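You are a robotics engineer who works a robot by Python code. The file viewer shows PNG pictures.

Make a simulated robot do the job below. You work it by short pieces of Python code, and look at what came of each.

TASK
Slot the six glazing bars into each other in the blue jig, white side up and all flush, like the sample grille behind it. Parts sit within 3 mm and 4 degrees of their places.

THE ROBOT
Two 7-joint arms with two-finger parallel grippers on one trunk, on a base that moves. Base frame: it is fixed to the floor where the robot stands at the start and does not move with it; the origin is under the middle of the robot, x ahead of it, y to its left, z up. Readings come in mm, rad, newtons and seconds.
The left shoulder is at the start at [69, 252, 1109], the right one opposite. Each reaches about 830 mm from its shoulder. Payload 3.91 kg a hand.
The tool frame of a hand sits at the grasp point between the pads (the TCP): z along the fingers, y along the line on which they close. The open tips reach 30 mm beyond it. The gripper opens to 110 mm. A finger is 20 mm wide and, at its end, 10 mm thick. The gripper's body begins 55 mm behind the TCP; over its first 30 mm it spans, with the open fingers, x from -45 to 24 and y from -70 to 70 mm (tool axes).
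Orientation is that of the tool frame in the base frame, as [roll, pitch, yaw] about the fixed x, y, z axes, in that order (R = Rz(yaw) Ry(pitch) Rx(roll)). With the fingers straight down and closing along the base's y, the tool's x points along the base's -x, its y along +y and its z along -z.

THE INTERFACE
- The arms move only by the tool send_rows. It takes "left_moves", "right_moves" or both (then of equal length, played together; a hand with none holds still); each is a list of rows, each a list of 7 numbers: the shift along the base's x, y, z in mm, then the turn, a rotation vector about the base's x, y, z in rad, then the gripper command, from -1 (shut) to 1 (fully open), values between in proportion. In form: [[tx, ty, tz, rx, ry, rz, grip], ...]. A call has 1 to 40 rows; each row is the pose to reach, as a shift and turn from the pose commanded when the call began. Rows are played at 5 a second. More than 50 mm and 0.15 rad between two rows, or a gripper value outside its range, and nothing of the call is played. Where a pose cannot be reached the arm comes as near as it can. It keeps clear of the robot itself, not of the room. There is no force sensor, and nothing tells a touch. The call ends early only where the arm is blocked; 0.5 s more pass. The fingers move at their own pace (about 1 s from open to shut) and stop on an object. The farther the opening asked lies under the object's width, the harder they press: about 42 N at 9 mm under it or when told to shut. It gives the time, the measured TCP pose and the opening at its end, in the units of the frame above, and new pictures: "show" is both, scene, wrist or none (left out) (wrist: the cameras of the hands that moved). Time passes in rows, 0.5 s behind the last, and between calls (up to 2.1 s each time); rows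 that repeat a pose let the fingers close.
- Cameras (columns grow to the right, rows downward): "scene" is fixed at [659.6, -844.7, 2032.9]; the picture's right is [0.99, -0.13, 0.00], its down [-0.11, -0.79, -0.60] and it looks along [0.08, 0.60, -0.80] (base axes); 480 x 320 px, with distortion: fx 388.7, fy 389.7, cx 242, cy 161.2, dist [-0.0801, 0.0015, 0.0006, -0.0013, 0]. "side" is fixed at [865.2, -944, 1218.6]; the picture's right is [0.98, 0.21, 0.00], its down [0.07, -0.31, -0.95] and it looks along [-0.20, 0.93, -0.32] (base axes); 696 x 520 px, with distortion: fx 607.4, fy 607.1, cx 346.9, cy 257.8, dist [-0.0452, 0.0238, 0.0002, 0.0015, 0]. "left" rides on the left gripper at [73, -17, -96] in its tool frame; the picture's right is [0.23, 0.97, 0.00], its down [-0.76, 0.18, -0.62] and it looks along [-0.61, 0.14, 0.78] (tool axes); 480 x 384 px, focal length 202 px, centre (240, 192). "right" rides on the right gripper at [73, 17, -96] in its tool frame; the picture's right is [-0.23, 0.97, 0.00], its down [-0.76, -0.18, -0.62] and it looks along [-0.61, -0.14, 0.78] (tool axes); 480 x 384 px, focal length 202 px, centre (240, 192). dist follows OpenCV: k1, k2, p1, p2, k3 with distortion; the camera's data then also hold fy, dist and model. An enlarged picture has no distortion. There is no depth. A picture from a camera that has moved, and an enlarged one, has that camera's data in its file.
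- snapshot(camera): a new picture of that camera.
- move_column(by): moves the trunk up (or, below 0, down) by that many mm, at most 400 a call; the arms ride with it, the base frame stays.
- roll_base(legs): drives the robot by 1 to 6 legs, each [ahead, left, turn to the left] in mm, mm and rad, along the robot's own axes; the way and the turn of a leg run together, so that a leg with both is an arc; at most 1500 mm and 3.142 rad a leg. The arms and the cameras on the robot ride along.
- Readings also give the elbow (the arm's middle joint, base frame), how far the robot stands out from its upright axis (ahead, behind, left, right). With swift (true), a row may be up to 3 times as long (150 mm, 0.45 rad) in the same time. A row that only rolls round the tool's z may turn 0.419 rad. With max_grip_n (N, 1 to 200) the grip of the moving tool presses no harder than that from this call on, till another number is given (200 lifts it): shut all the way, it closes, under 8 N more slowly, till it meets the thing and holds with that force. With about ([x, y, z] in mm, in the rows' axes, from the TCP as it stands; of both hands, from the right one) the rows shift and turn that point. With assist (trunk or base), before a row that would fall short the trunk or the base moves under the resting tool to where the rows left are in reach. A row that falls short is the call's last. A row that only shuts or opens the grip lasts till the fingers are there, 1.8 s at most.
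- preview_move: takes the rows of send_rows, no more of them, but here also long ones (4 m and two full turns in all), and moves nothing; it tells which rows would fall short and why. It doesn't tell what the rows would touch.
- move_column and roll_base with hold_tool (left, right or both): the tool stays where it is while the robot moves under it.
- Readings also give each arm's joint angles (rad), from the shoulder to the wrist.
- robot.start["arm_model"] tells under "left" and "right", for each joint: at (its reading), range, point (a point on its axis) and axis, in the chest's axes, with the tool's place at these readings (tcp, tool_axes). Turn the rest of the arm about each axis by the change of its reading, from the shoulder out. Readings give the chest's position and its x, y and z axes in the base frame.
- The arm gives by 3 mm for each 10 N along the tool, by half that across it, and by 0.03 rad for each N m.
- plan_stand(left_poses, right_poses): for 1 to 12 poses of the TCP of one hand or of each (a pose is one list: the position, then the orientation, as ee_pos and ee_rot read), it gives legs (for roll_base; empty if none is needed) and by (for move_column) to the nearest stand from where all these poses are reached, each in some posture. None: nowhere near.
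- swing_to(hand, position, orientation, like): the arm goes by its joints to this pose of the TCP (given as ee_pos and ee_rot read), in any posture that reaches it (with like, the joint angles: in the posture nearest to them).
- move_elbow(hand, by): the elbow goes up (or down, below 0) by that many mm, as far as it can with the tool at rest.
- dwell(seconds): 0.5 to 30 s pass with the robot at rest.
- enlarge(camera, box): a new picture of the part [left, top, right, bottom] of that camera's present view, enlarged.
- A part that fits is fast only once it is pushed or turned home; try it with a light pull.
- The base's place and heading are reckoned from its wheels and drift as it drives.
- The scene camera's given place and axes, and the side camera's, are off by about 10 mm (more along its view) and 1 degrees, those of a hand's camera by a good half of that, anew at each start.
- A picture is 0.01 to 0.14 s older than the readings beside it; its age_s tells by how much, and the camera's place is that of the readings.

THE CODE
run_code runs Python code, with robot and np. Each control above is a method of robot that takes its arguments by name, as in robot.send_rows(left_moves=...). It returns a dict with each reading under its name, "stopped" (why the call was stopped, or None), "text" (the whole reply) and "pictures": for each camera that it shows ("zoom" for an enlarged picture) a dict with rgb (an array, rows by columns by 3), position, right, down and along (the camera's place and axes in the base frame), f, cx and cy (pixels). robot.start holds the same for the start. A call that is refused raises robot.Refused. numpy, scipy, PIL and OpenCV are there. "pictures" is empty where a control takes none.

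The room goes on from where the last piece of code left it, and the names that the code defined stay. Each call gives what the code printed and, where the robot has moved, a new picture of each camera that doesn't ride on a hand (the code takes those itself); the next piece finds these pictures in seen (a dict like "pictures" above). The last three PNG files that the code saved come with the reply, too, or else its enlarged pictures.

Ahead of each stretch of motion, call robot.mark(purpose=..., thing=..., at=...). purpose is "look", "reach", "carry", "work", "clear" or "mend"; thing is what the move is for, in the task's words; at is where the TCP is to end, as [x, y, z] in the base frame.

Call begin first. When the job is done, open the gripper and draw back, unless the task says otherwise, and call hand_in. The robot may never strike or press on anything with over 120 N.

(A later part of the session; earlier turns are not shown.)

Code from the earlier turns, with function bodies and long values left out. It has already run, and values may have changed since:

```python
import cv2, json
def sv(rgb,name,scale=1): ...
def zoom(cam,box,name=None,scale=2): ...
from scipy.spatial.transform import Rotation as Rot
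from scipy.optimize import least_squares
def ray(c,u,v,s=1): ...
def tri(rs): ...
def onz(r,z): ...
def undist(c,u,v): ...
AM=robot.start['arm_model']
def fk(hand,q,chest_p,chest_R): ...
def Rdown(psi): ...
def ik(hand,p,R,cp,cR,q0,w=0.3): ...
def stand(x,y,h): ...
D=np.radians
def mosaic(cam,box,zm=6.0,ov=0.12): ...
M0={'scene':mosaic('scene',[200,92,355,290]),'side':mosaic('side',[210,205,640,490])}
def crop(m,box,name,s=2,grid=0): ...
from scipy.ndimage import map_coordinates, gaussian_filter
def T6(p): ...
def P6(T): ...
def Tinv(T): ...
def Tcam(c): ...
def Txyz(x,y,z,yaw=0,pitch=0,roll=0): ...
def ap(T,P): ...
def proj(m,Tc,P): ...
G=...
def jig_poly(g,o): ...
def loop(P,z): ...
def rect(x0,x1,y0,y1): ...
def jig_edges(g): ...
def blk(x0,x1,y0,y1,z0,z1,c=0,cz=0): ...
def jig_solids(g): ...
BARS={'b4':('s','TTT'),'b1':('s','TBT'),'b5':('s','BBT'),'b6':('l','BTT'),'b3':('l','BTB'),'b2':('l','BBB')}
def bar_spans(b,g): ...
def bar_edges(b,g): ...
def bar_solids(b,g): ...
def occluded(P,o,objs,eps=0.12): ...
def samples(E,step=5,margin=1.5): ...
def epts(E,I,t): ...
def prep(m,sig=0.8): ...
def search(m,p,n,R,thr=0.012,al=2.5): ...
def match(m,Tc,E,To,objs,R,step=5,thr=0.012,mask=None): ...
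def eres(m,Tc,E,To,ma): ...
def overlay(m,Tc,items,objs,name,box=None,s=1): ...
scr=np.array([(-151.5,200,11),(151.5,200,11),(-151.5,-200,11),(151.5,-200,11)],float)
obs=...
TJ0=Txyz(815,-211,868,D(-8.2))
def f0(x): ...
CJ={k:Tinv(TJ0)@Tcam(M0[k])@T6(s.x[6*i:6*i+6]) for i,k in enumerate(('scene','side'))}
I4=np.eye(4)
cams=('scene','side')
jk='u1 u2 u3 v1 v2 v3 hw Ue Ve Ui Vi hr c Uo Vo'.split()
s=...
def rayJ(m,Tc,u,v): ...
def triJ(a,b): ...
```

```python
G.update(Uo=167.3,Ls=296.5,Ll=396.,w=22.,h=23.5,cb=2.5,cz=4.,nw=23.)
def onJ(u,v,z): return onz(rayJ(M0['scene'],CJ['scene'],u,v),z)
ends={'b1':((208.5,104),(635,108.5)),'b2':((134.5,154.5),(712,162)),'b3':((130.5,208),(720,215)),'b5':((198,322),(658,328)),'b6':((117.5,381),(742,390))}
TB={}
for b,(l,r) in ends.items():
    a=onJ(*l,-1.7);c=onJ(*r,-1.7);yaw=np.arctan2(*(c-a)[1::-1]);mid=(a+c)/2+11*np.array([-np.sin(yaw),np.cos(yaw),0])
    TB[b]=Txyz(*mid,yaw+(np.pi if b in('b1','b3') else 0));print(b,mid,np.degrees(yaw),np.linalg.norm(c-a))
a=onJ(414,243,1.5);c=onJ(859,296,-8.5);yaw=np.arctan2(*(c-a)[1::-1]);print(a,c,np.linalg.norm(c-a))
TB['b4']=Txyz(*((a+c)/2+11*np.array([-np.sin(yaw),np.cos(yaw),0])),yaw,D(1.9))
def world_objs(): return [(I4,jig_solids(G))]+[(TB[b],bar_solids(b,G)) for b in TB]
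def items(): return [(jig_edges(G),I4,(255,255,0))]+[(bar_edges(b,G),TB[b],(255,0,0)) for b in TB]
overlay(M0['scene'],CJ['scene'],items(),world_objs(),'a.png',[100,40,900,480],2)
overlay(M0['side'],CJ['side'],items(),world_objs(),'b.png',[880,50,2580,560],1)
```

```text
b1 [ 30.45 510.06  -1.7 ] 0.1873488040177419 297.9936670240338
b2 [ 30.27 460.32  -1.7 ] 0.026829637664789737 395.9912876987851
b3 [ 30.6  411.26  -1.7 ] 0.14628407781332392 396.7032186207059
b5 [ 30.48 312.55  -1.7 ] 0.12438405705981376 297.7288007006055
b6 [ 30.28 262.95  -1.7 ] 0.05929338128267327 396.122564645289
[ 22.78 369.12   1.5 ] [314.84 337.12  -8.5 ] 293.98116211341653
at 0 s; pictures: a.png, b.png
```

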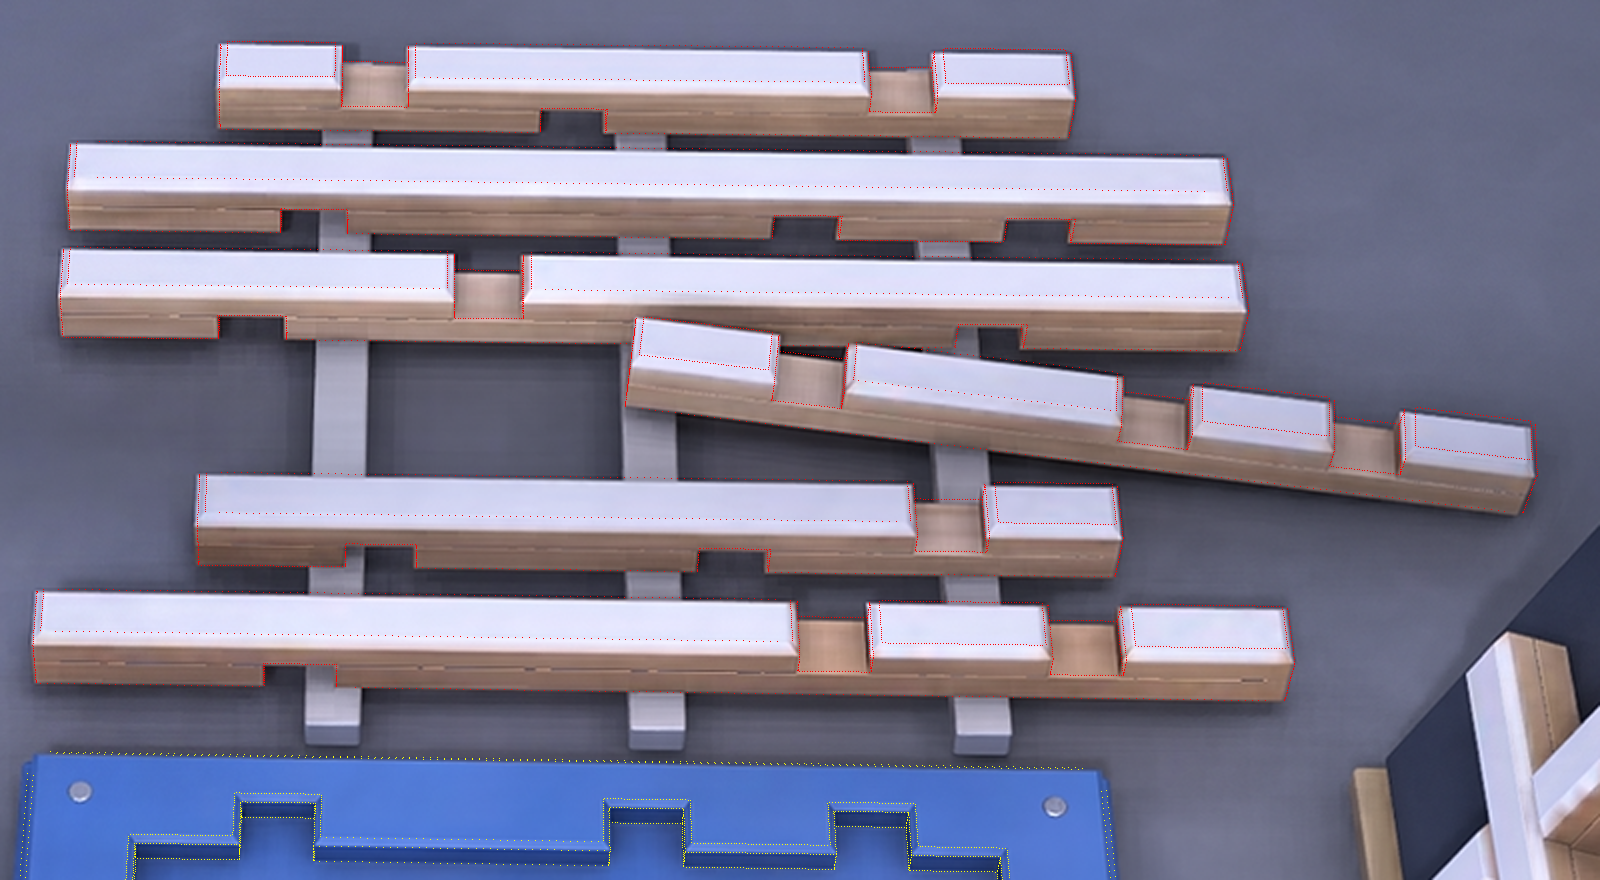

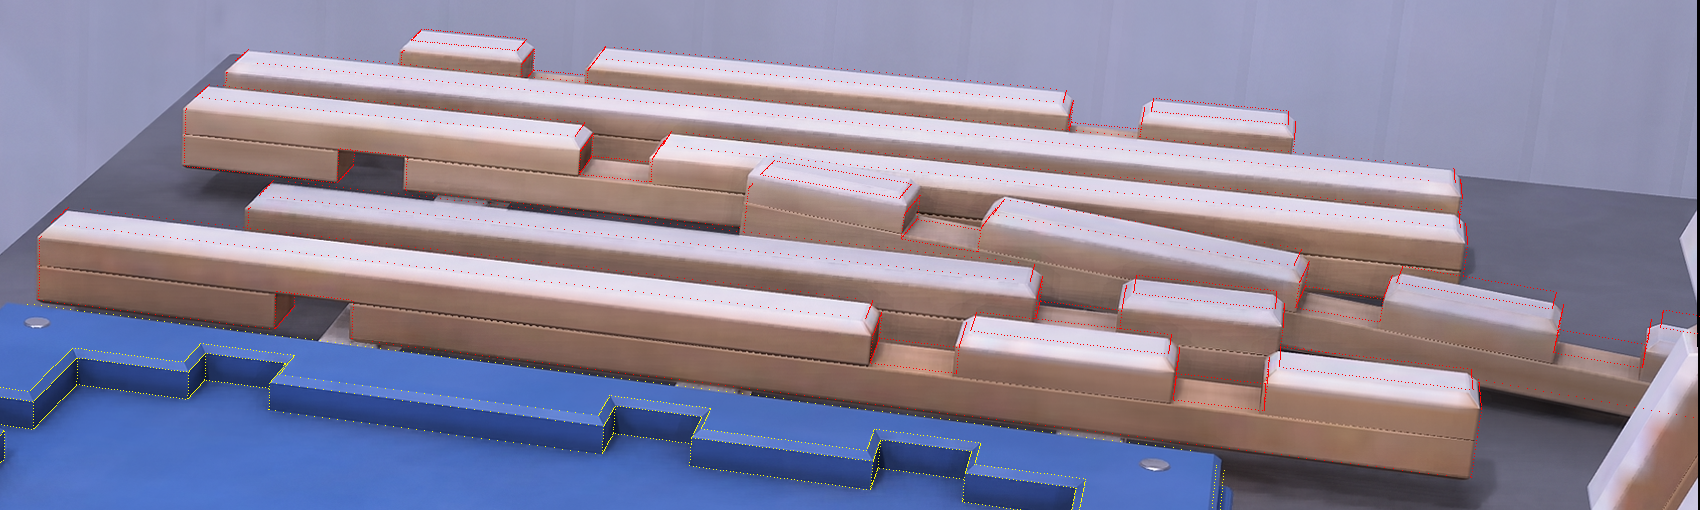

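```python
G.update(Uo=166.4,Vo=216.2)
a=onJ(414,243,5);c=onJ(859,296,-13.8);yaw=np.arctan2(*(c-a)[1::-1]);print(a,c,np.linalg.norm(c-a))
TB['b4']=Txyz(*((a+c)/2+11*np.array([-np.sin(yaw),np.cos(yaw),0])),yaw,D(3.6))
bk='w h cb cz nw Ls Ll'.split(); ak=jk+bk; bl=list(TB)
for R in (3.5,3,2.5,2,1.8):
    ob=world_objs();EJ=jig_edges(G)
    ms={(k,'J'):match(M0[k],CJ[k],EJ,I4,ob,2*(1.5 if k=='side' else 1),step=4) for k in cams}
    ms.update({(k,b):match(M0[k],CJ[k],bar_edges(b,G),TB[b],ob,R*(1.5 if k=='side' else 1),step=3,thr=0.02) for k in cams for b in bl})
    def f2(x):
        g=dict(G);g.update({k:G[k]+x[48+i] for i,k in enumerate(ak)});E=jig_edges(g);r=[];EB={b:bar_edges(b,g) for b in bl}
        Tb={b:TB[b]@T6(x[12+6*j:18+6*j]) for j,b in enumerate(bl)}
        for i,k in enumerate(cams):
            Tc=CJ[k]@T6(x[6*i:6*i+6]);r.append(eres(M0[k],Tc,E,I4,ms[k,'J']))
            for b in bl: r.append(eres(M0[k],Tc,EB[b],Tb[b],ms[k,b]))
        for b in bl:
            r.append([Tb[b][2,1]*3000])
            if b!='b4': r.append([Tb[b][2,0]*3000,(Tb[b][2,3]-Tb['b6'][2,3])*10])
        r.append([(g['Vi']-182.5)*30]);return np.concatenate(r)
    s=least_squares(f2,np.zeros(48+len(ak)),loss='soft_l1',f_scale=0.3,x_scale='jac',max_nfev=15)
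    for i,k in enumerate(cams): CJ[k]=CJ[k]@T6(s.x[6*i:6*i+6])
    for j,b in enumerate(bl): TB[b]=TB[b]@T6(s.x[12+6*j:18+6*j])
    G.update({k:G[k]+s.x[48+i] for i,k in enumerate(ak)})
    print(len(s.fun),np.median(abs(s.fun)))
print({k:round(float(G[k]),2) for k in ak})
def show(T): return np.r_[T[:3,3],np.degrees(Rot.from_matrix(T[:3,:3]).as_euler('xyz'))]
for b in bl: print(b,show(TB[b]))
for k in cams: print(k,show(Tcam(M0[k])@Tinv(CJ[k])))
print('table',onz(rayJ(M0['side'],CJ['side'],1400+1100/1.8,1050+1042/1.8),-14))
overlay(M0['scene'],CJ['scene'],items(),world_objs(),'a.png',[400,150,900,480],3)
overlay(M0['side'],CJ['side'],items(),world_objs(),'b.png',[1580,150,2580,560],1.6)
```

```text
[ 22.55 366.04   5.  ] [316.52 341.6  -13.8 ] 295.5801431699836
5046 0.18454989552916923
5123 0.17046383905881551
5118 0.16448036207940644
5086 0.15880647421653973
5057 0.16076368041877317
{'u1': -89.24, 'u2': 24.77, 'u3': 94.15, 'v1': -114.09, 'v2': 54.45, 'v3': 133.73, 'hw': 11.5, 'Ue': 149.27, 'Ve': 198.99, 'Ui': 132.83, 'Vi': 182.5, 'hr': 9.92, 'c': 1.99, 'Uo': 166.54, 'Vo': 216.28, 'w': 21.66, 'h': 22.5, 'cb': 2.5, 'cz': 2.78, 'nw': 22.58, 'Ls': 297.27, 'Ll': 396.28}
b1 [ 29.73 510.84  -1.78   0.     0.   179.99]
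b2 [ 29.75 461.34  -1.76   0.    -0.    -0.01]
b3 [ 29.75 411.72  -1.77   0.     0.   179.99]
b5 [ 29.72 312.49  -1.77  -0.     0.02   0.03]
b6 [ 29.79 262.94  -1.78  -0.     0.01   0.  ]
b4 [169.45 364.3   -4.02   0.     3.78  -4.97]
scene [ 821.07 -211.15  874.2    -0.12   -0.37   -8.98]
side [ 809.25 -217.71  870.44   -0.13    0.29   -8.34]
table [ 170.26 -219.67  -14.  ]
at 0 s; pictures: a.png, b.png
```

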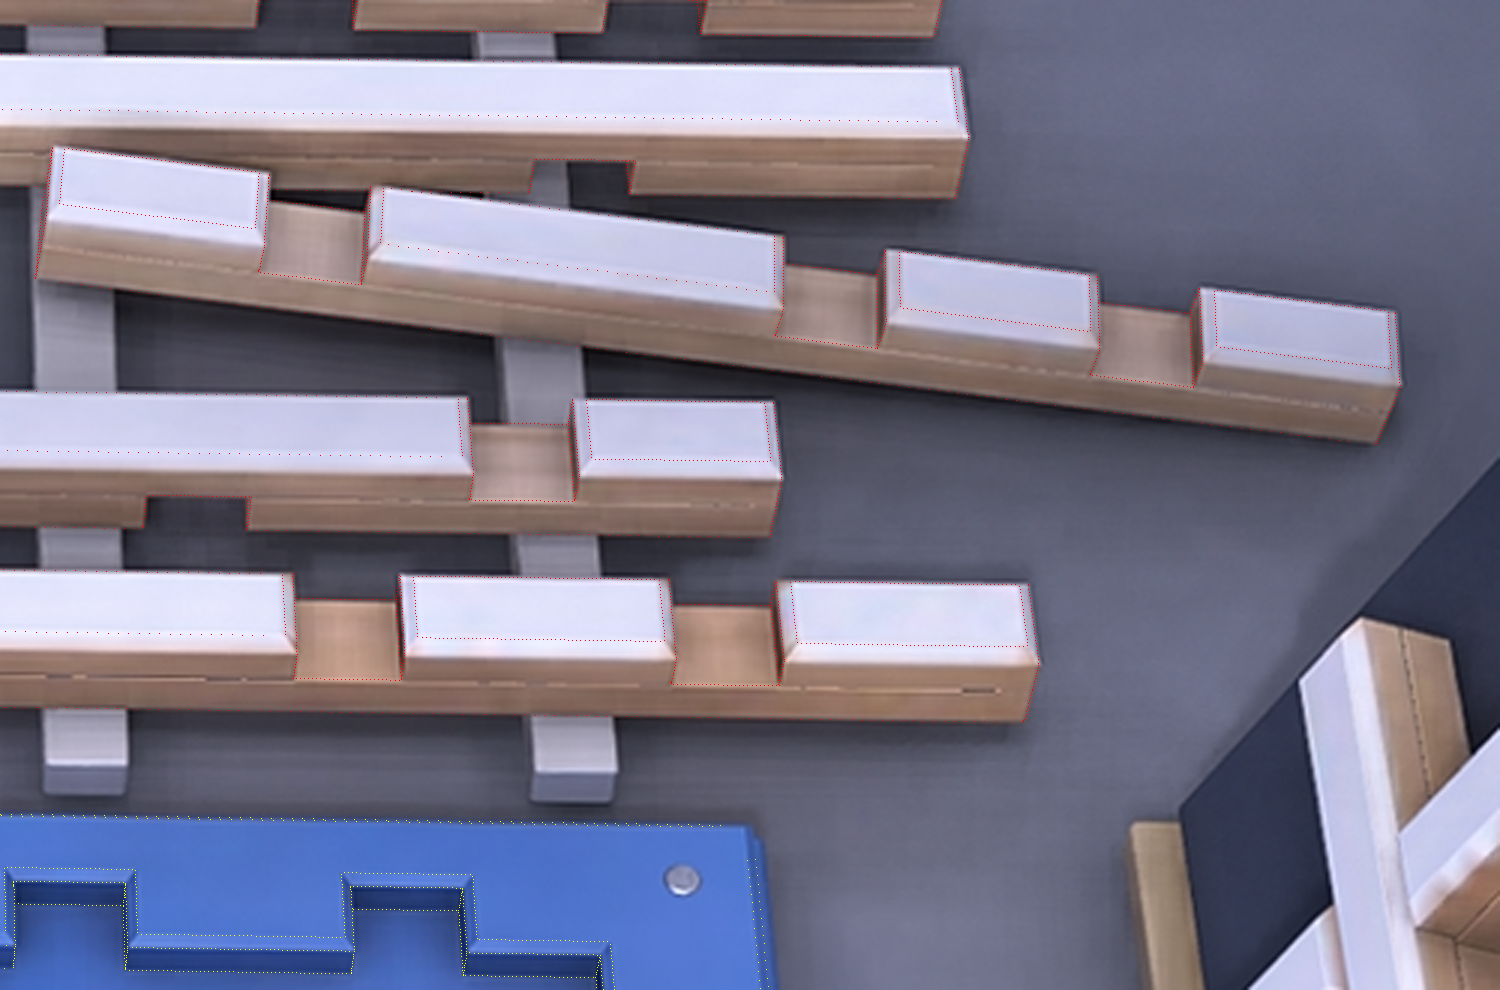

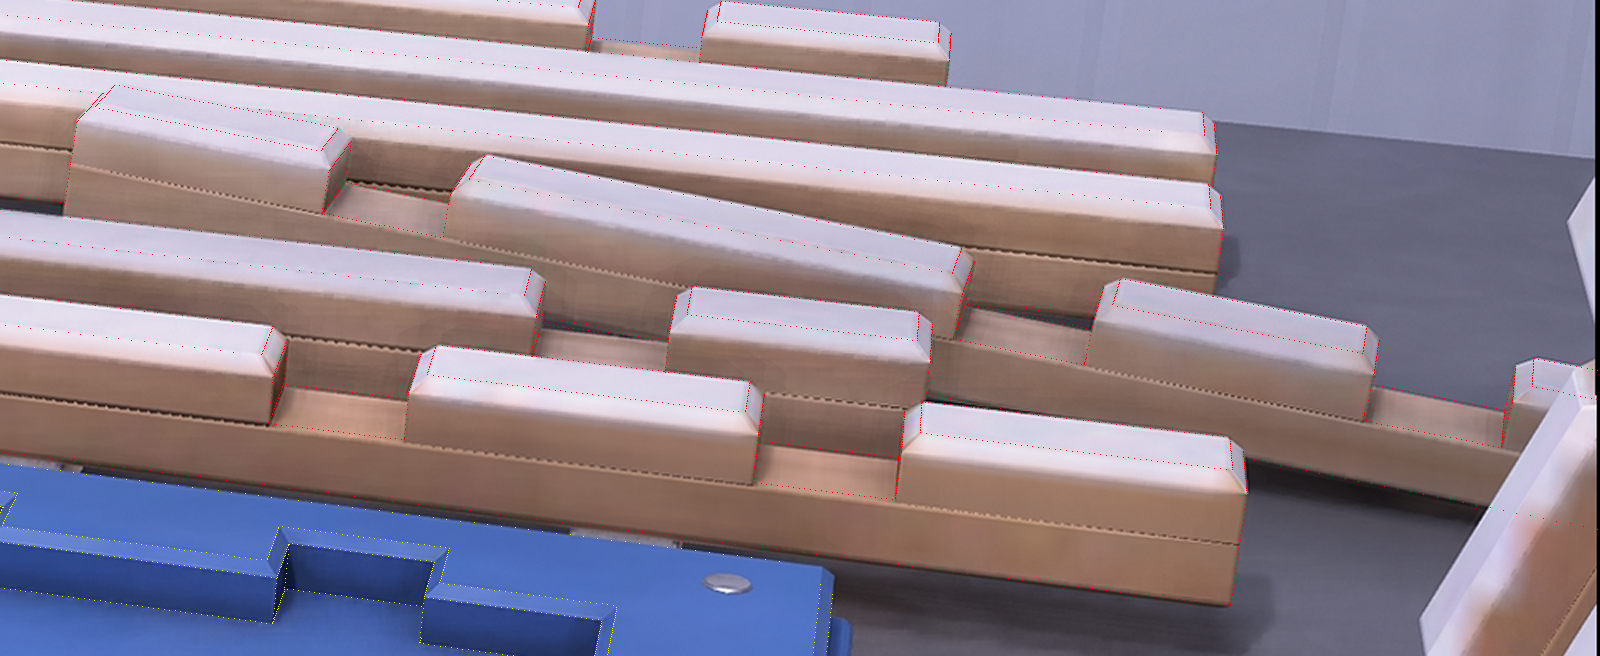

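```python
k=1.0089
for a in G: G[a]=float(G[a]*k)
for T in list(CJ.values())+list(TB.values()): T[:3,3]*=k
print({a:round(G[a],2) for a in G})
for b in bl: print(b,show(TB[b]))
for c in cams: print(c,show(Tcam(M0[c])@Tinv(CJ[c])))
F0={'scene':mosaic('scene',[100,45,180,98]),'side':mosaic('side',[195,10,311,97]),'sideR':mosaic('side',[15,50,131,137])}
sv(F0['scene']['rgb'],'a.png',2);sv(F0['side']['rgb'],'b.png',1.5);sv(F0['sideR']['rgb'],'c.png',1.5)
```

```text
{'u1': -90.03, 'u2': 24.99, 'u3': 94.99, 'v1': -115.11, 'v2': 54.93, 'v3': 134.92, 'hw': 11.6, 'Ue': 150.6, 'Ve': 200.77, 'Ui': 134.02, 'Vi': 184.12, 'hr': 10.01, 'c': 2.0, 'Uo': 168.03, 'Vo': 218.2, 'w': 21.85, 'h': 22.71, 'cb': 2.52, 'cz': 2.81, 'nw': 22.78, 'Ls': 299.92, 'Ll': 399.8}
b1 [ 30.   515.39  -1.79   0.     0.   179.99]
b2 [ 30.01 465.45  -1.78   0.    -0.    -0.01]
b3 [ 30.02 415.38  -1.79   0.     0.   179.99]
b5 [ 29.99 315.27  -1.79  -0.     0.02   0.03]
b6 [ 30.05 265.28  -1.79  -0.     0.01   0.  ]
b4 [170.96 367.55  -4.05   0.     3.78  -4.97]
scene [ 822.51 -205.51  863.89   -0.12   -0.37   -8.98]
side [ 808.76 -211.24  867.34   -0.13    0.29   -8.34]
at 0 s; pictures: a.png, b.png, c.png
```

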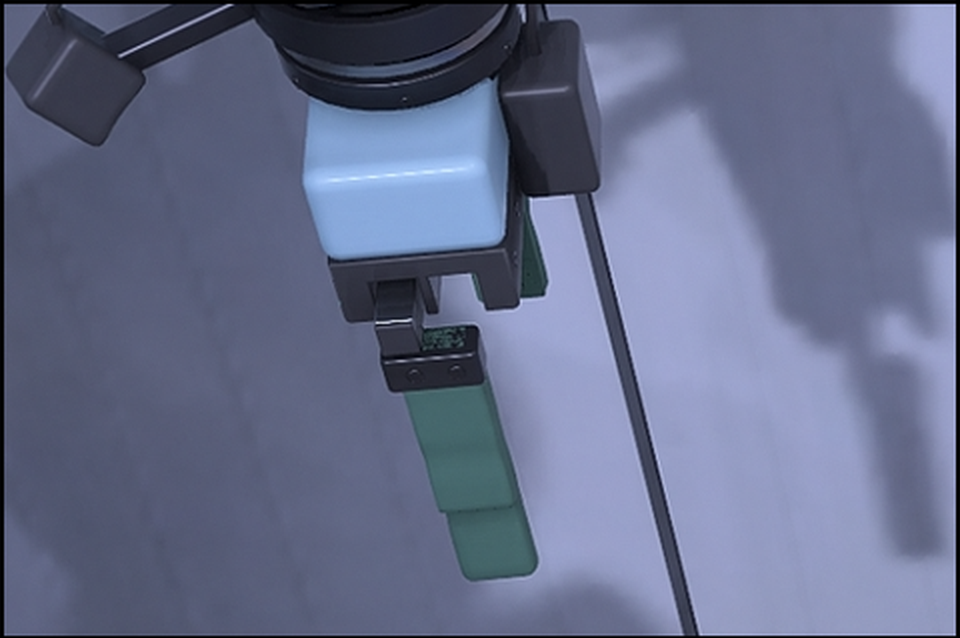

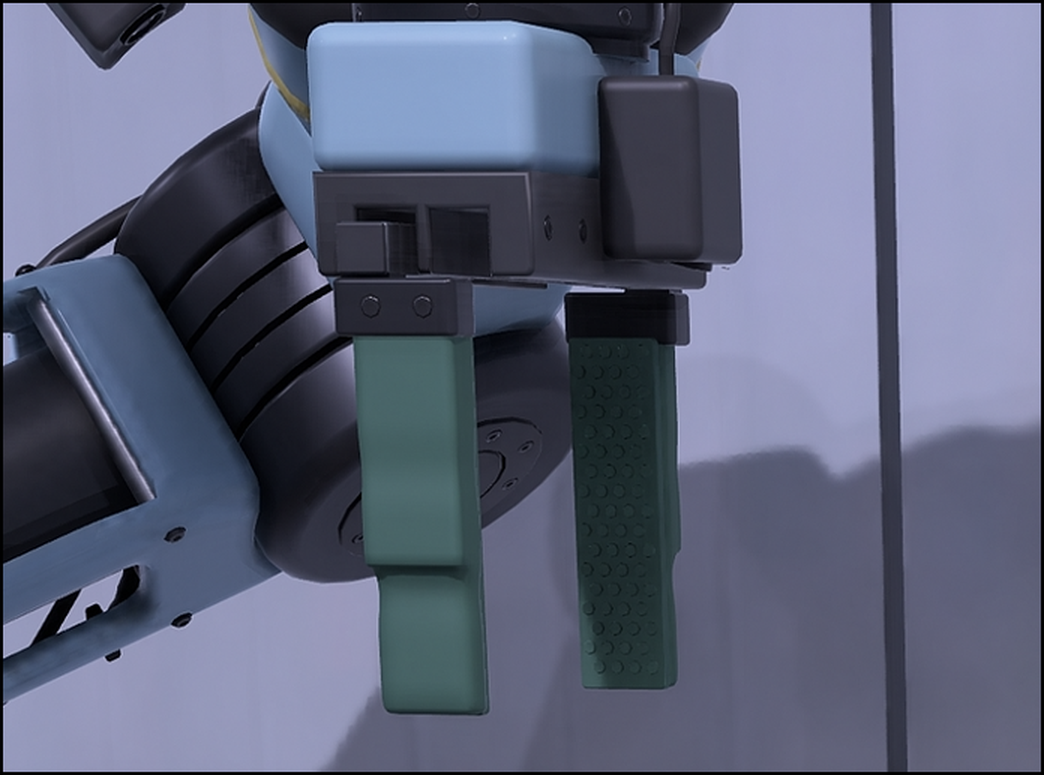

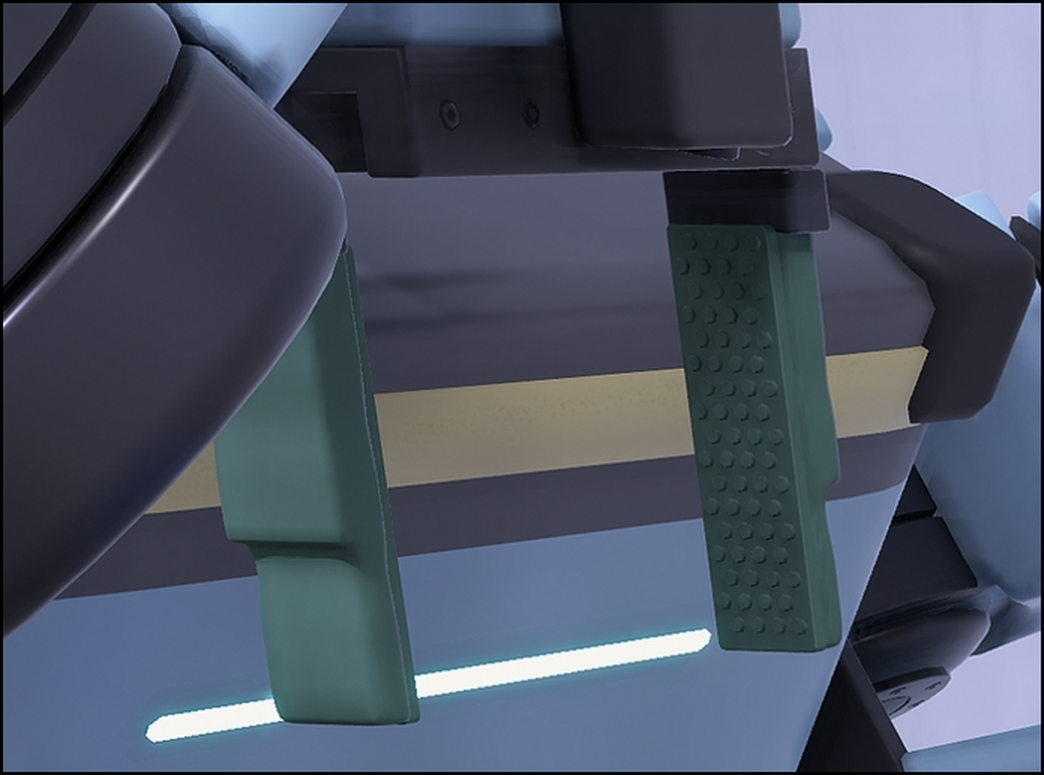

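```python
def Ttool(r,hand='left'):
    T=np.eye(4);T[:3,:3]=Rot.from_euler('xyz',r[hand+'_ee_rot']).as_matrix();T[:3,3]=r[hand+'_ee_pos'];return T
TL,TR=Ttool(robot.start),Ttool(robot.start,'right')
ob=[(F0['side'],'side',ap(TL,(9.5,55,30)),(583,688),1.5),(F0['side'],'side',ap(TL,(-9.5,55,30)),(667,688),1.5),
    (F0['sideR'],'side',ap(TR,(9.5,55,30)),(721,649),1.5),(F0['sideR'],'side',ap(TR,(-9.5,55,30)),(816,651),1.5),
    (F0['scene'],'scene',ap(TL,(0,-64,30)),(502,578),2)]
def f3(x):
    T=Txyz(*x);return np.concatenate([proj(m,T@CJ[c],P)-((np.array(p)+.5)/s-.5) for m,c,P,p,s in ob])
s=least_squares(f3,[815,-210,865,D(-8.5)]);print(s.x,np.degrees(s.x[3]),s.fun)
TJ=Txyz(*s.x); TJstart=TJ.copy()
GOAL={'b4':Txyz(0,G['v1'],0),'b5':Txyz(0,G['v2'],0),'b1':Txyz(0,G['v3'],0),'b3':Txyz(G['u1'],0,0,np.pi/2),'b6':Txyz(G['u2'],0,0,np.pi/2),'b2':Txyz(G['u3'],0,0,np.pi/2)}
for b in bl: print(b,show(TJ@TB[b]),show(TJ@GOAL[b]))
yj=np.degrees(s.x[3])
seq=[('b4',175,180),('b6',180,270),('b1',180,0),('b3',180,90),('b5',180,180),('b2',180,270)]
for st in [(285,-205,-30),(300,-180,-25)]:
  cp,cR=stand(st[0],st[1],D(st[2]));q=np.array(AM['left']['at']);prev=(np.array([760,-260,1186.]),st[2])
  print('stand',st)
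  for b,a0,a1 in seq:
    for T,a in ((TJ@TB[b],a0),(TJ@GOAL[b],a1)):
        p=T[:3,3]+[0,0,35]
        for t in np.linspace(0,1,7)[1:]:
            q,e=ik('left',prev[0]+(p-prev[0])*t,Rdown(D(prev[1]+(a+yj-prev[1])*t)),cp,cR,q)
        prev=(p,a+yj);print(b,a,q,round(e,1),fk('left',q,cp,cR)[2][3])
```

```text
[ 817.58 -206.09  864.35   -0.15] -8.689203780637634 [ 1.04 -0.04 -1.46  0.76  0.39 -0.53 -0.57  0.03  0.96 -0.48]
b1 [925.09 298.85 862.56   0.     0.   171.3 ] [837.96 -72.72 864.35   0.     0.    -8.69]
b2 [917.56 249.48 862.58   0.    -0.    -8.7 ] [ 911.48 -220.45  864.35    0.      0.     81.31]
b3 [910.01 199.99 862.57   0.     0.   171.31] [ 728.58 -192.49  864.35    0.      0.     81.31]
b5 [894.85 101.03 862.56  -0.     0.02  -8.66] [ 825.88 -151.79  864.35    0.      0.     -8.69]
b6 [887.36  51.6  862.56  -0.     0.01  -8.69] [ 842.28 -209.87  864.35    0.      0.     81.31]
b4 [1042.1   131.41  860.3     0.      3.78  -13.66] [ 800.19 -319.88  864.35    0.      0.     -8.69]
stand (285, -205, -30)
b4 175 [ 2.11  1.25 -1.71  0.97 -1.5   1.49  0.01] 0.0 [ 737.7   176.48 1108.7 ]
b4 180 [ 2.12  0.64 -1.68  1.79 -1.56  1.48  1.52] 0.0 [ 802.31  -12.56 1117.24]
b6 180 [ 2.16  1.59 -1.71  1.88 -1.59  1.51  0.67] 0.0 [ 656.13  255.1  1106.  ]
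b6 270 [ 2.13  0.96 -1.69  1.91 -1.57  1.49  2.89] 0.0 [ 782.71   91.86 1115.45]
b1 180 [ 2.15  1.72 -1.69  1.23 -1.56  1.52 -0.12] 0.0 [ 617.6   277.63 1103.09]
b1 0 [ 2.14  1.37 -1.7   2.09 -1.59  1.51 -2.05] 0.0 [ 711.36  208.07 1110.02]
b3 180 [ 2.15  1.74 -1.69  1.57 -1.58  1.52  0.21] 0.0 [ 612.41  280.16 1103.  ]
b3 90 [ 2.12  1.02 -1.68  2.32 -1.61  1.5   0.1 ] 0.0 [ 774.88  111.73 1112.82]
b5 180 [ 2.13  1.66 -1.68  1.8  -1.59  1.52  0.52] 0.0 [ 635.82  267.84 1104.92]
b5 180 [ 2.12  1.14 -1.68  2.06 -1.59  1.5   1.29] 0.0 [ 756.42  148.04 1111.74]
b2 180 [ 2.13  1.74 -1.68  1.42 -1.57  1.52  0.05] 0.0 [ 610.98  280.85 1103.64]
b2 270 [ 2.11  0.87 -1.67  1.61 -1.56  1.5   2.69] 0.0 [ 791.68   63.1  1111.93]
stand (300, -180, -25)
b4 175 [ 2.13  1.12 -1.74  1.03 -1.49  1.48  0.1 ] 0.0 [ 743.77  205.7  1111.95]
b4 180 [ 2.14  0.43 -1.71  1.66 -1.53  1.46  1.51] 0.0 [ 798.98  -13.13 1122.97]
b6 180 [ 2.19  1.41 -1.76  1.9  -1.58  1.49  0.77] 0.0 [ 678.46  277.41 1111.84]
b6 270 [ 2.15  0.75 -1.73  1.82 -1.54  1.46  2.92] 0.0 [ 792.23   92.79 1123.44]
b1 180 [ 2.2   1.63 -1.74  1.35 -1.57  1.52  0.01] 0.0 [ 617.49  317.13 1104.37]
b1 0 [ 2.17  1.16 -1.74  2.05 -1.58  1.48 -1.96] 0.0 [ 735.57  217.11 1117.84]
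b3 180 [ 2.19  1.61 -1.74  1.65 -1.58  1.51  0.32] 0.0 [ 623.75  313.88 1105.23]
b3 90 [ 2.15  0.8  -1.71  2.23 -1.59  1.47  0.14] 0.0 [ 788.33  108.62 1120.98]
b5 180 [ 2.17  1.5  -1.73  1.84 -1.58  1.5   0.63] 0.0 [ 655.5   294.66 1108.49]
b5 180 [ 2.14  0.93 -1.71  1.99 -1.57  1.48  1.35] 0.0 [ 773.51  150.91 1118.58]
b2 180 [ 2.17  1.63 -1.72  1.51 -1.57  1.51  0.17] 0.0 [ 617.02  317.37 1104.8 ]
b2 270 [ 2.12  0.66 -1.7   1.52 -1.53  1.48  2.71] 0.0 [ 797.53   65.03 1117.26]
at 0 s; pictures: none, as the robot has not moved
```

```python
th=D(-30);dv=np.array([285-1.4,-205-2.1]);Rm=Rot.from_euler('z',-th/2).as_matrix()[:2,:2]
leg=Rm@dv/(np.sin(th/2)/(th/2));print(leg)
robot.mark(purpose='reach',thing='first glazing bar (short, three notches on top)',at=[775,-260,1186])
r=robot.roll_base(legs=[[float(leg[0]),float(leg[1]),float(th)]])
print(r['text'])
```

```text
[ 331.31 -128.1 ]
time_s: 2.7
left_ee_pos: [782.0, -259.8, 1185.8]
left_ee_rot: [-3.141, 0.0, 2.623]
left_gripper_width: 110.1
left_joint angles: [2.524, 0.677, -1.339, 1.695, -1.126, 2.011, -1.981]
left_elbow: [784.5, 14.0, 1234.5]
right_ee_pos: [477.1, -442.5, 1142.8]
right_ee_rot: [3.14, 0.0, 2.62]
right_gripper_width: 110.1
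right_joint angles: [2.323, 0.452, -0.96, 2.225, -0.916, 1.957, -1.162]
right_elbow: [424.2, -715.8, 1199.0]
trunk travel left (down, up): [-373.0, 141.0]
robot x, y, heading: [290.8, -207.7, -0.522]
stands out: [500.0, 300.0, 511.0, 449.0]
chest position: [336.7, -233.7, 1117.9]
chest axes: [[0.758, -0.4335, -0.4873], [0.4966, 0.868, 0.0002], [0.4229, -0.2422, 0.8732]]
at 3 s; pictures: scene, side
```

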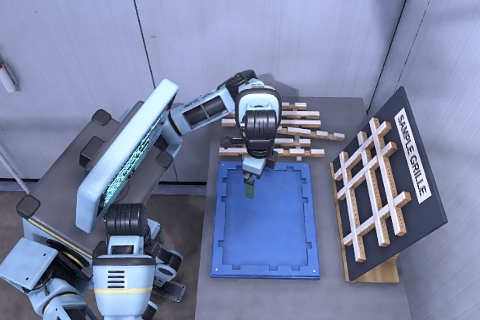

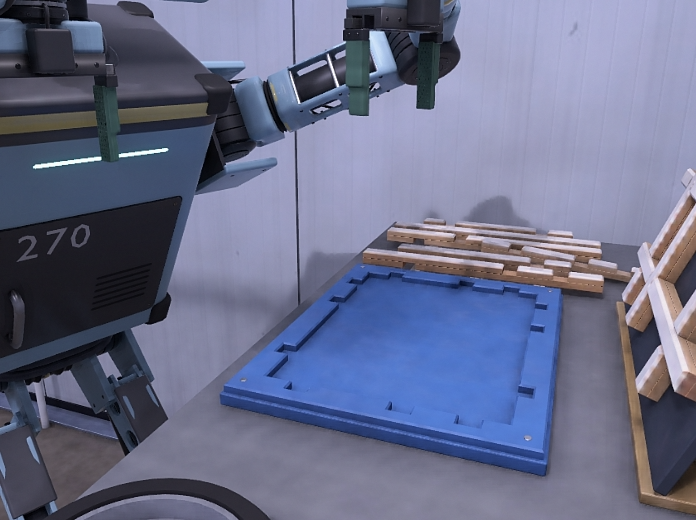

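```python
R1=r
H1=mosaic('left',[0,0,480,256],zm=3)
F1={'scene':mosaic('scene',[210,150,290,203]),'side':mosaic('side',[335,30,451,117])}
sv(H1['rgb'],'a.png');sv(F1['scene']['rgb'],'b.png',2);sv(F1['side']['rgb'],'c.png',1.5)
s1=robot.snapshot(camera='left');print({k:v for k,v in s1.items() if k!='pictures'})
print(show(Tinv(Ttool(r))@Tcam(H1)),show(Tinv(Ttool(robot.start))@Tcam(robot.start['pictures']['left'])))
```

```text
{'stopped': None, 'text': 'taken', 'taken': ''}
[ 73.41 -17.08 -94.49 -38.54  -0.03  76.9 ] [ 72.1  -16.18 -94.27 -38.47   0.01  76.79]
at 3 s; pictures: a.png, b.png, c.png
```

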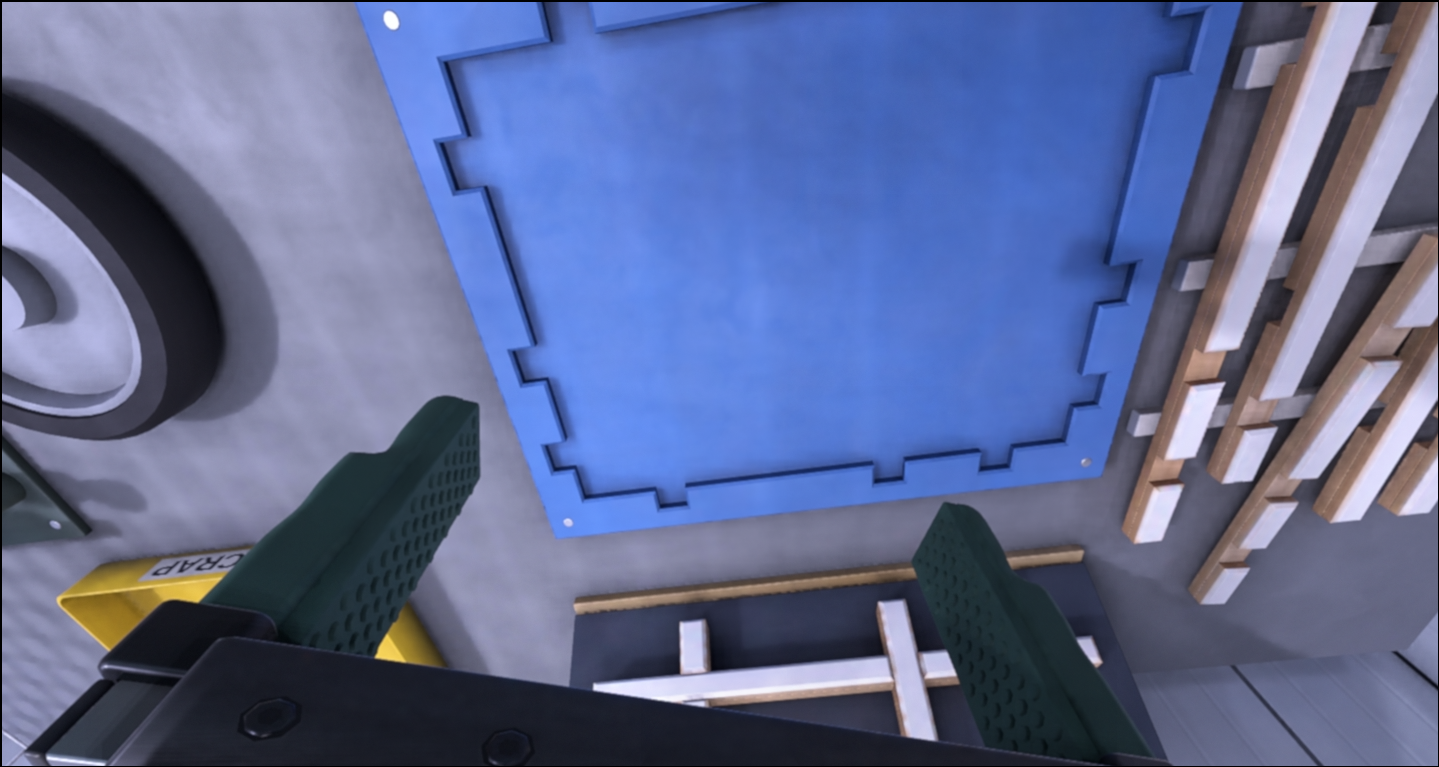

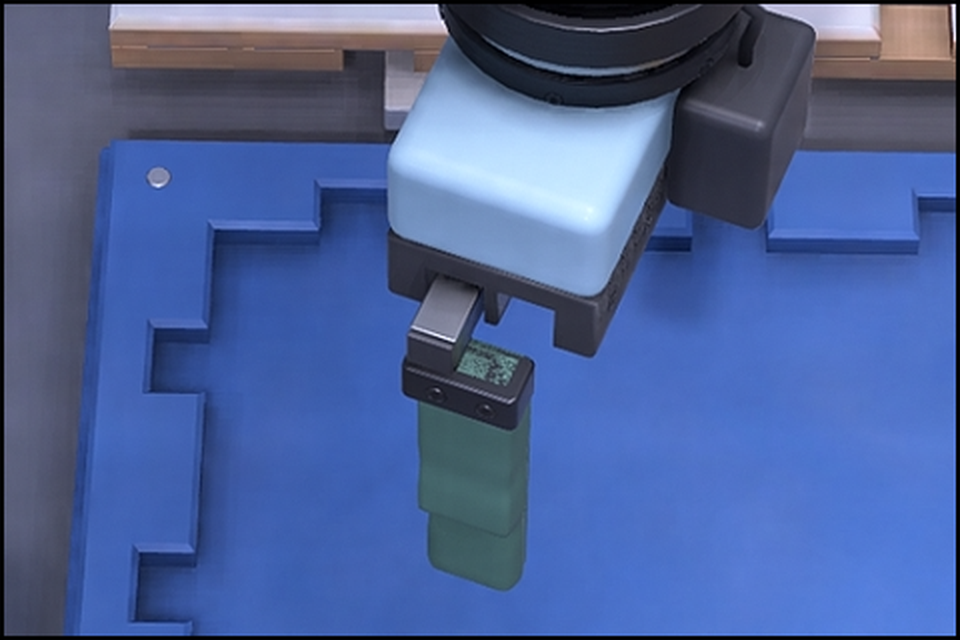

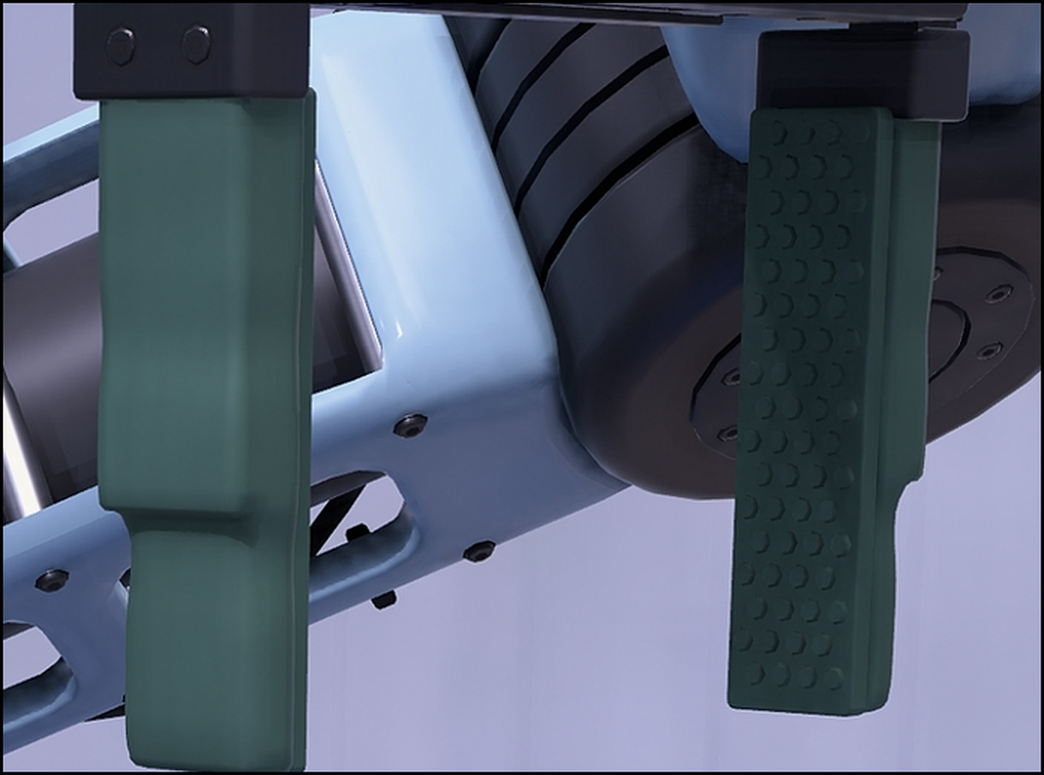

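```python
def green_mask(m,dil=6):
    a=m['rgb'].astype(int);g=((a[...,1]>a[...,0]+8)&(a[...,1]>a[...,2]-6)&(a[...,1]<150))
    g=cv2.morphologyEx(g.astype(np.uint8),cv2.MORPH_OPEN,np.ones((3,3),np.uint8))
    return cv2.dilate(g,np.ones((2*dil+1,2*dil+1),np.uint8))>0
def maskfn(m,hand=False):
    bad=green_mask(m)
    def f(p):
        pi=np.clip(p.astype(int),0,[bad.shape[1]-1,bad.shape[0]-1]);ok=~bad[pi[:,1],pi[:,0]]
        if hand:
            x=(p[:,0]-m['cx'])/m['f']*202.5+240;y=(p[:,1]-m['cy'])/m['f']*202.5+192
            ok&=y<(209+(x-75)*0.137)
        return ok
    return f
def pnp(m,Tc,Rs=(14,8,5,3,2.5),skip=(),extra=[],hand=True):
    ob=[(I4,jig_solids(G))]+[(TB[b],bar_solids(b,G)) for b in TB if b not in skip]+extra
    it=[(jig_edges(G),I4)]+[(bar_edges(b,G),TB[b]) for b in TB if b not in skip];mk=maskfn(m,hand)
    for R in Rs:
        ms=[match(m,Tc,E,To,ob,R,step=4,thr=0.015,mask=mk) for E,To in it]
        s=least_squares(lambda x:np.concatenate([eres(m,Tc@T6(x),E,To,ma) for (E,To),ma in zip(it,ms)]),np.zeros(6),loss='cauchy',f_scale=max(0.3,R/6),x_scale='jac')
        Tc=Tc@T6(s.x)
    return Tc,len(s.fun),np.median(abs(s.fun))
scr=np.array([(-150.0,200,11),(150,200,11),(-150,-200,11),(150,-200,11)],float)
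scr=np.array([onz(rayJ(M0['scene'],CJ['scene'],*p),11) for p in obs['scene']]);print(scr)
Tc=Tinv(TJ)@Tcam(H1)
pp=np.array([(1086,462),(391,20),(568,522)],float)
s=least_squares(lambda x:np.r_[(proj(H1,Tc@T6(x),scr[1:])-pp).ravel(),x[:3]/5,x[3:]/0.01],np.zeros(6));print(s.x,s.fun)
C1,n,e=pnp(H1,Tc@T6(s.x),Rs=(5,4,3,2.5,2));print(show(C1),n,e)
print('jig by hand cam',show(Tcam(H1)@Tinv(C1)))
TL=Ttool(R1)
ob=[(F1['side'],'side',ap(TL,(9.8,55,30)),(728,707),1.5),(F1['side'],'side',ap(TL,(-9.8,55,30)),(852,714),1.5),
    (F1['side'],'side',ap(TL,(-9.8,-55,30)),(305,771),1.5),(F1['scene'],'scene',ap(TL,(0,-64,30)),(470,581),2)]
s=least_squares(lambda x:f3(np.r_[x,D(-8.69)]),[815,-210,865]);print(s.x,s.fun)
s=least_squares(f3,[815,-210,865,D(-8.5)]);print(s.x,np.degrees(s.x[3]),s.fun)
overlay(H1,C1,items(),world_objs(),'a.png',[350,0,1439,620],1.4)
```

```text
[[-151.67  200.94   11.  ]
 [ 152.17  201.41   11.  ]
 [-151.91 -202.65   11.  ]
 [ 151.98 -202.5    11.  ]]
[ 3.49  1.97 -6.6  -0.    0.   -0.  ] [ 0.15 -0.12  0.1  -0.11 -0.2   0.37  0.7   0.39 -1.32 -0.47  0.48 -0.04]
[-106.38  -44.51  420.8   140.9    -0.22   82.34] 1624 0.3803613535114432
jig by hand cam [ 817.24 -211.59  858.26   -0.2     0.6    -8.96]
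[ 820.08 -207.11  863.74] [-2.11 -0.69 -2.15  0.57  3.25 -0.11  1.51  0.47]
[ 819.58 -206.7   863.74   -0.14] -8.100721636029457 [ 0.26 -0.53 -0.3   0.8   0.05 -0.26  0.01  0.03]
at 3 s; pictures: a.png
```

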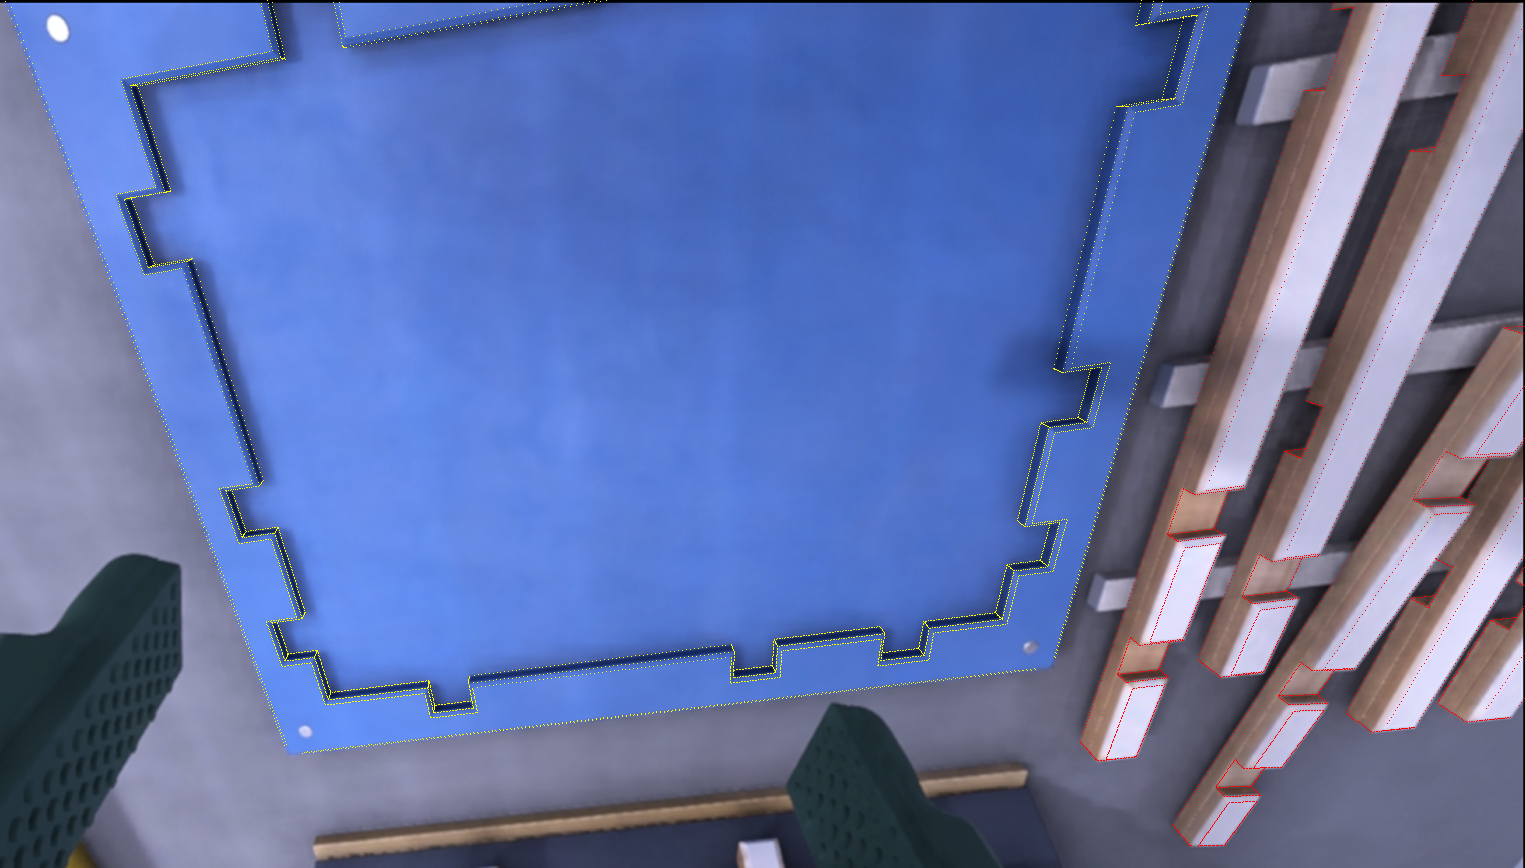

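```python
from scipy.interpolate import BSpline
TJ=Txyz(819.8,-206.9,863.7,D(-8.6))
Tcmd=Txyz(*R1['left_ee_pos'])
Tcmd[:3,:3]=Rdown(-0.5205)
gcmd=1.0
def gval(mm): return mm/55.-1
def sstep(x): x=np.clip(x,0,1);return x*x*(3-2*x)
def make_path(T0,T1,via=(),turn=None,rot_span=(0,1),g0=None,g1=None,g_span=(0,1),vmax=42,wmax=0.14,acc=0.3,vend=0.06):
    """B-spline through control points T0,via..,T1; yaw turn about z given explicitly; returns list of (T,grip)"""
    cps=np.array([T0[:3,3]]+[np.array(v,float) for v in via]+[T1[:3,3]]);k=min(2,len(cps)-1);n=len(cps)
    sp=BSpline(np.r_[np.zeros(k),np.linspace(0,1,n-k+1),np.ones(k)],cps,k)
    P=sp(np.linspace(0,1,2001));L=np.r_[0,np.cumsum(np.linalg.norm(np.diff(P,axis=0),axis=1))];fr=L/L[-1] if L[-1]>1e-6 else np.linspace(0,1,2001)
    dR=Rot.from_matrix(T1[:3,:3]@T0[:3,:3].T);M=dR.as_matrix();yaw=np.arctan2(M[1,0]-M[0,1],M[0,0]+M[1,1])
    if turn is not None: yaw+=2*np.pi*np.round((turn-yaw)/(2*np.pi))
    rest=(dR*Rot.from_rotvec([0,0,-yaw])).as_rotvec()
    x=np.clip((fr-rot_span[0])/(rot_span[1]-rot_span[0]),0,1);a=0.6*x+0.4*sstep(x)
    cost=np.r_[0,np.cumsum(np.maximum(np.diff(L)/vmax,np.diff(a)*(abs(yaw)+np.linalg.norm(rest))/wmax)+1e-9)];C=cost[-1]
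    # speed profile with ramps
    for N in range(2,200):
        v=np.minimum(1,np.minimum(acc*(np.arange(N)+0.6),vend+acc*0.8*np.arange(N)[::-1]**1.15))
        if v.sum()>=C: break
    cs=np.cumsum(v)/v.sum()*C;out=[]
    g0=gcmd if g0 is None else g0;g1=g0 if g1 is None else g1
    for c in cs:
        p=np.array([np.interp(c,cost,P[:,i]) for i in range(3)]);aa=np.interp(c,cost,a);f=np.interp(c,cost,fr)
        T=np.eye(4);T[:3,3]=p;T[:3,:3]=(Rot.from_rotvec(rest*aa)*Rot.from_rotvec([0,0,yaw*aa])).as_matrix()@T0[:3,:3]
        out.append((T,g0+(g1-g0)*float(np.clip((f-g_span[0])/(g_span[1]-g_span[0]),0,1))))
    return out
def to_rows(path):
    return [[*map(float,T[:3,3]-Tcmd[:3,3]),*map(float,Rot.from_matrix(T[:3,:3]@Tcmd[:3,:3].T).as_rotvec()),float(g)] for T,g in path]
LOG=[]
def play(path,**kw):
    global Tcmd,gcmd,last
    assert len(path)<=40
    r=robot.send_rows(left_moves=to_rows(path),show='none',**kw)
    Tcmd=path[-1][0].copy();gcmd=path[-1][1];last=r
    e=Ttool(r);print('t',r['time_s'],'stopped',r['stopped'],'pos',r['left_ee_pos'],'width',r['left_gripper_width'],'err',e[:3,3]-Tcmd[:3,3],np.degrees(Rot.from_matrix(e[:3,:3]@Tcmd[:3,:3].T).as_rotvec()),'q',r['left_joint angles'],'elbow',r['left_elbow'])
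    if r['stopped'] or 'short' in r['text']: print(r['text'])
    return r
def prev(path):
    p=robot.preview_move(left_moves=to_rows(path));print(len(path),p['text']);return p
def Gr(x,flip=False,z=35.):
    T=np.eye(4);T[:3,:3]=np.diag([-1,1,-1.]) if flip else np.diag([1,-1,-1.]);T[:3,3]=[x,0,z];return T
GR={'b4':Gr(-15)}
hov=TJ@TB['b4']@Gr(-15,z=72)
path=make_path(Tcmd,hov,via=[hov[:3,3]+[-10,-20,110]],turn=D(196),rot_span=(0,0.93),g1=gval(35),g_span=(0.1,0.7))
for T,g in path: print(show(Tinv(TJ)@T),round(g,2))
prev(path)
```

```text
[ -27.17  -52.89  320.3  -179.99   -0.03  160.17] 1.0
[ -21.49  -40.33  315.81 -179.98   -0.1   163.88] 1.0
[ -13.23  -22.07  309.2  -179.98   -0.21  169.91] 1.0
[ -3.81  -1.24 301.5  179.98  -0.36 177.65] 0.95
[   4.75   17.7   294.35  179.91   -0.5  -174.62] 0.86
[  12.7    35.31  287.58  179.79   -0.63 -166.89] 0.78
[  20.22   51.95  281.04  179.65   -0.73 -159.15] 0.7
[  27.4    67.87  274.67  179.47   -0.8  -151.42] 0.62
[  34.33   83.22  268.39  179.27   -0.83 -143.69] 0.54
[  41.05   98.13  262.17  179.05   -0.82 -135.95] 0.47
[  47.62  112.71  255.95  178.82   -0.77 -128.22] 0.4
[  54.07  127.03  249.71  178.6    -0.67 -120.48] 0.33
[  60.43  141.16  243.4   178.38   -0.52 -112.75] 0.26
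[  66.73  155.17  236.98  178.17   -0.32 -105.02] 0.19
[ 73.   169.1  230.43 178.    -0.08 -97.29] 0.12
[ 79.25 183.02 223.7  177.86   0.2  -89.57] 0.05
[ 85.51 196.98 216.74 177.76   0.52 -81.84] -0.02
[ 91.81 211.03 209.49 177.71   0.87 -74.11] -0.09
[ 98.16 225.23 201.89 177.72   1.24 -66.39] -0.16
[104.61 239.64 193.84 177.79   1.63 -58.66] -0.24
[111.17 254.35 185.23 177.92   2.02 -50.93] -0.32
[117.89 269.42 175.9  178.12   2.39 -43.2 ] -0.36
[124.81 284.99 165.6  178.38   2.75 -35.47] -0.36
[131.97 301.16 153.98 178.71   3.08 -27.73] -0.36
[139.43 318.08 140.42 179.1    3.37 -19.99] -0.36
[147.21 335.89 123.73 179.54   3.61 -12.25] -0.36
[154.42 352.67 103.61 179.99   3.78  -5.21] -0.36
[ 159.19  364.18   82.9  -180.      3.78   -4.97] -0.36
[ 160.61  367.92   71.2  -180.      3.78   -4.97] -0.36
[ 160.78  368.43   68.78 -180.      3.78   -4.97] -0.36
30 left hand would fall short: row 25 (row 25: joint 7 at its end (1 is at the shoulder); short by 13.0 mm and 3.246 rad; another posture of the arm reaches the last pose; with assist the robot looks for a place from which the rows are in reach)
at 3 s; pictures: scene, side
```

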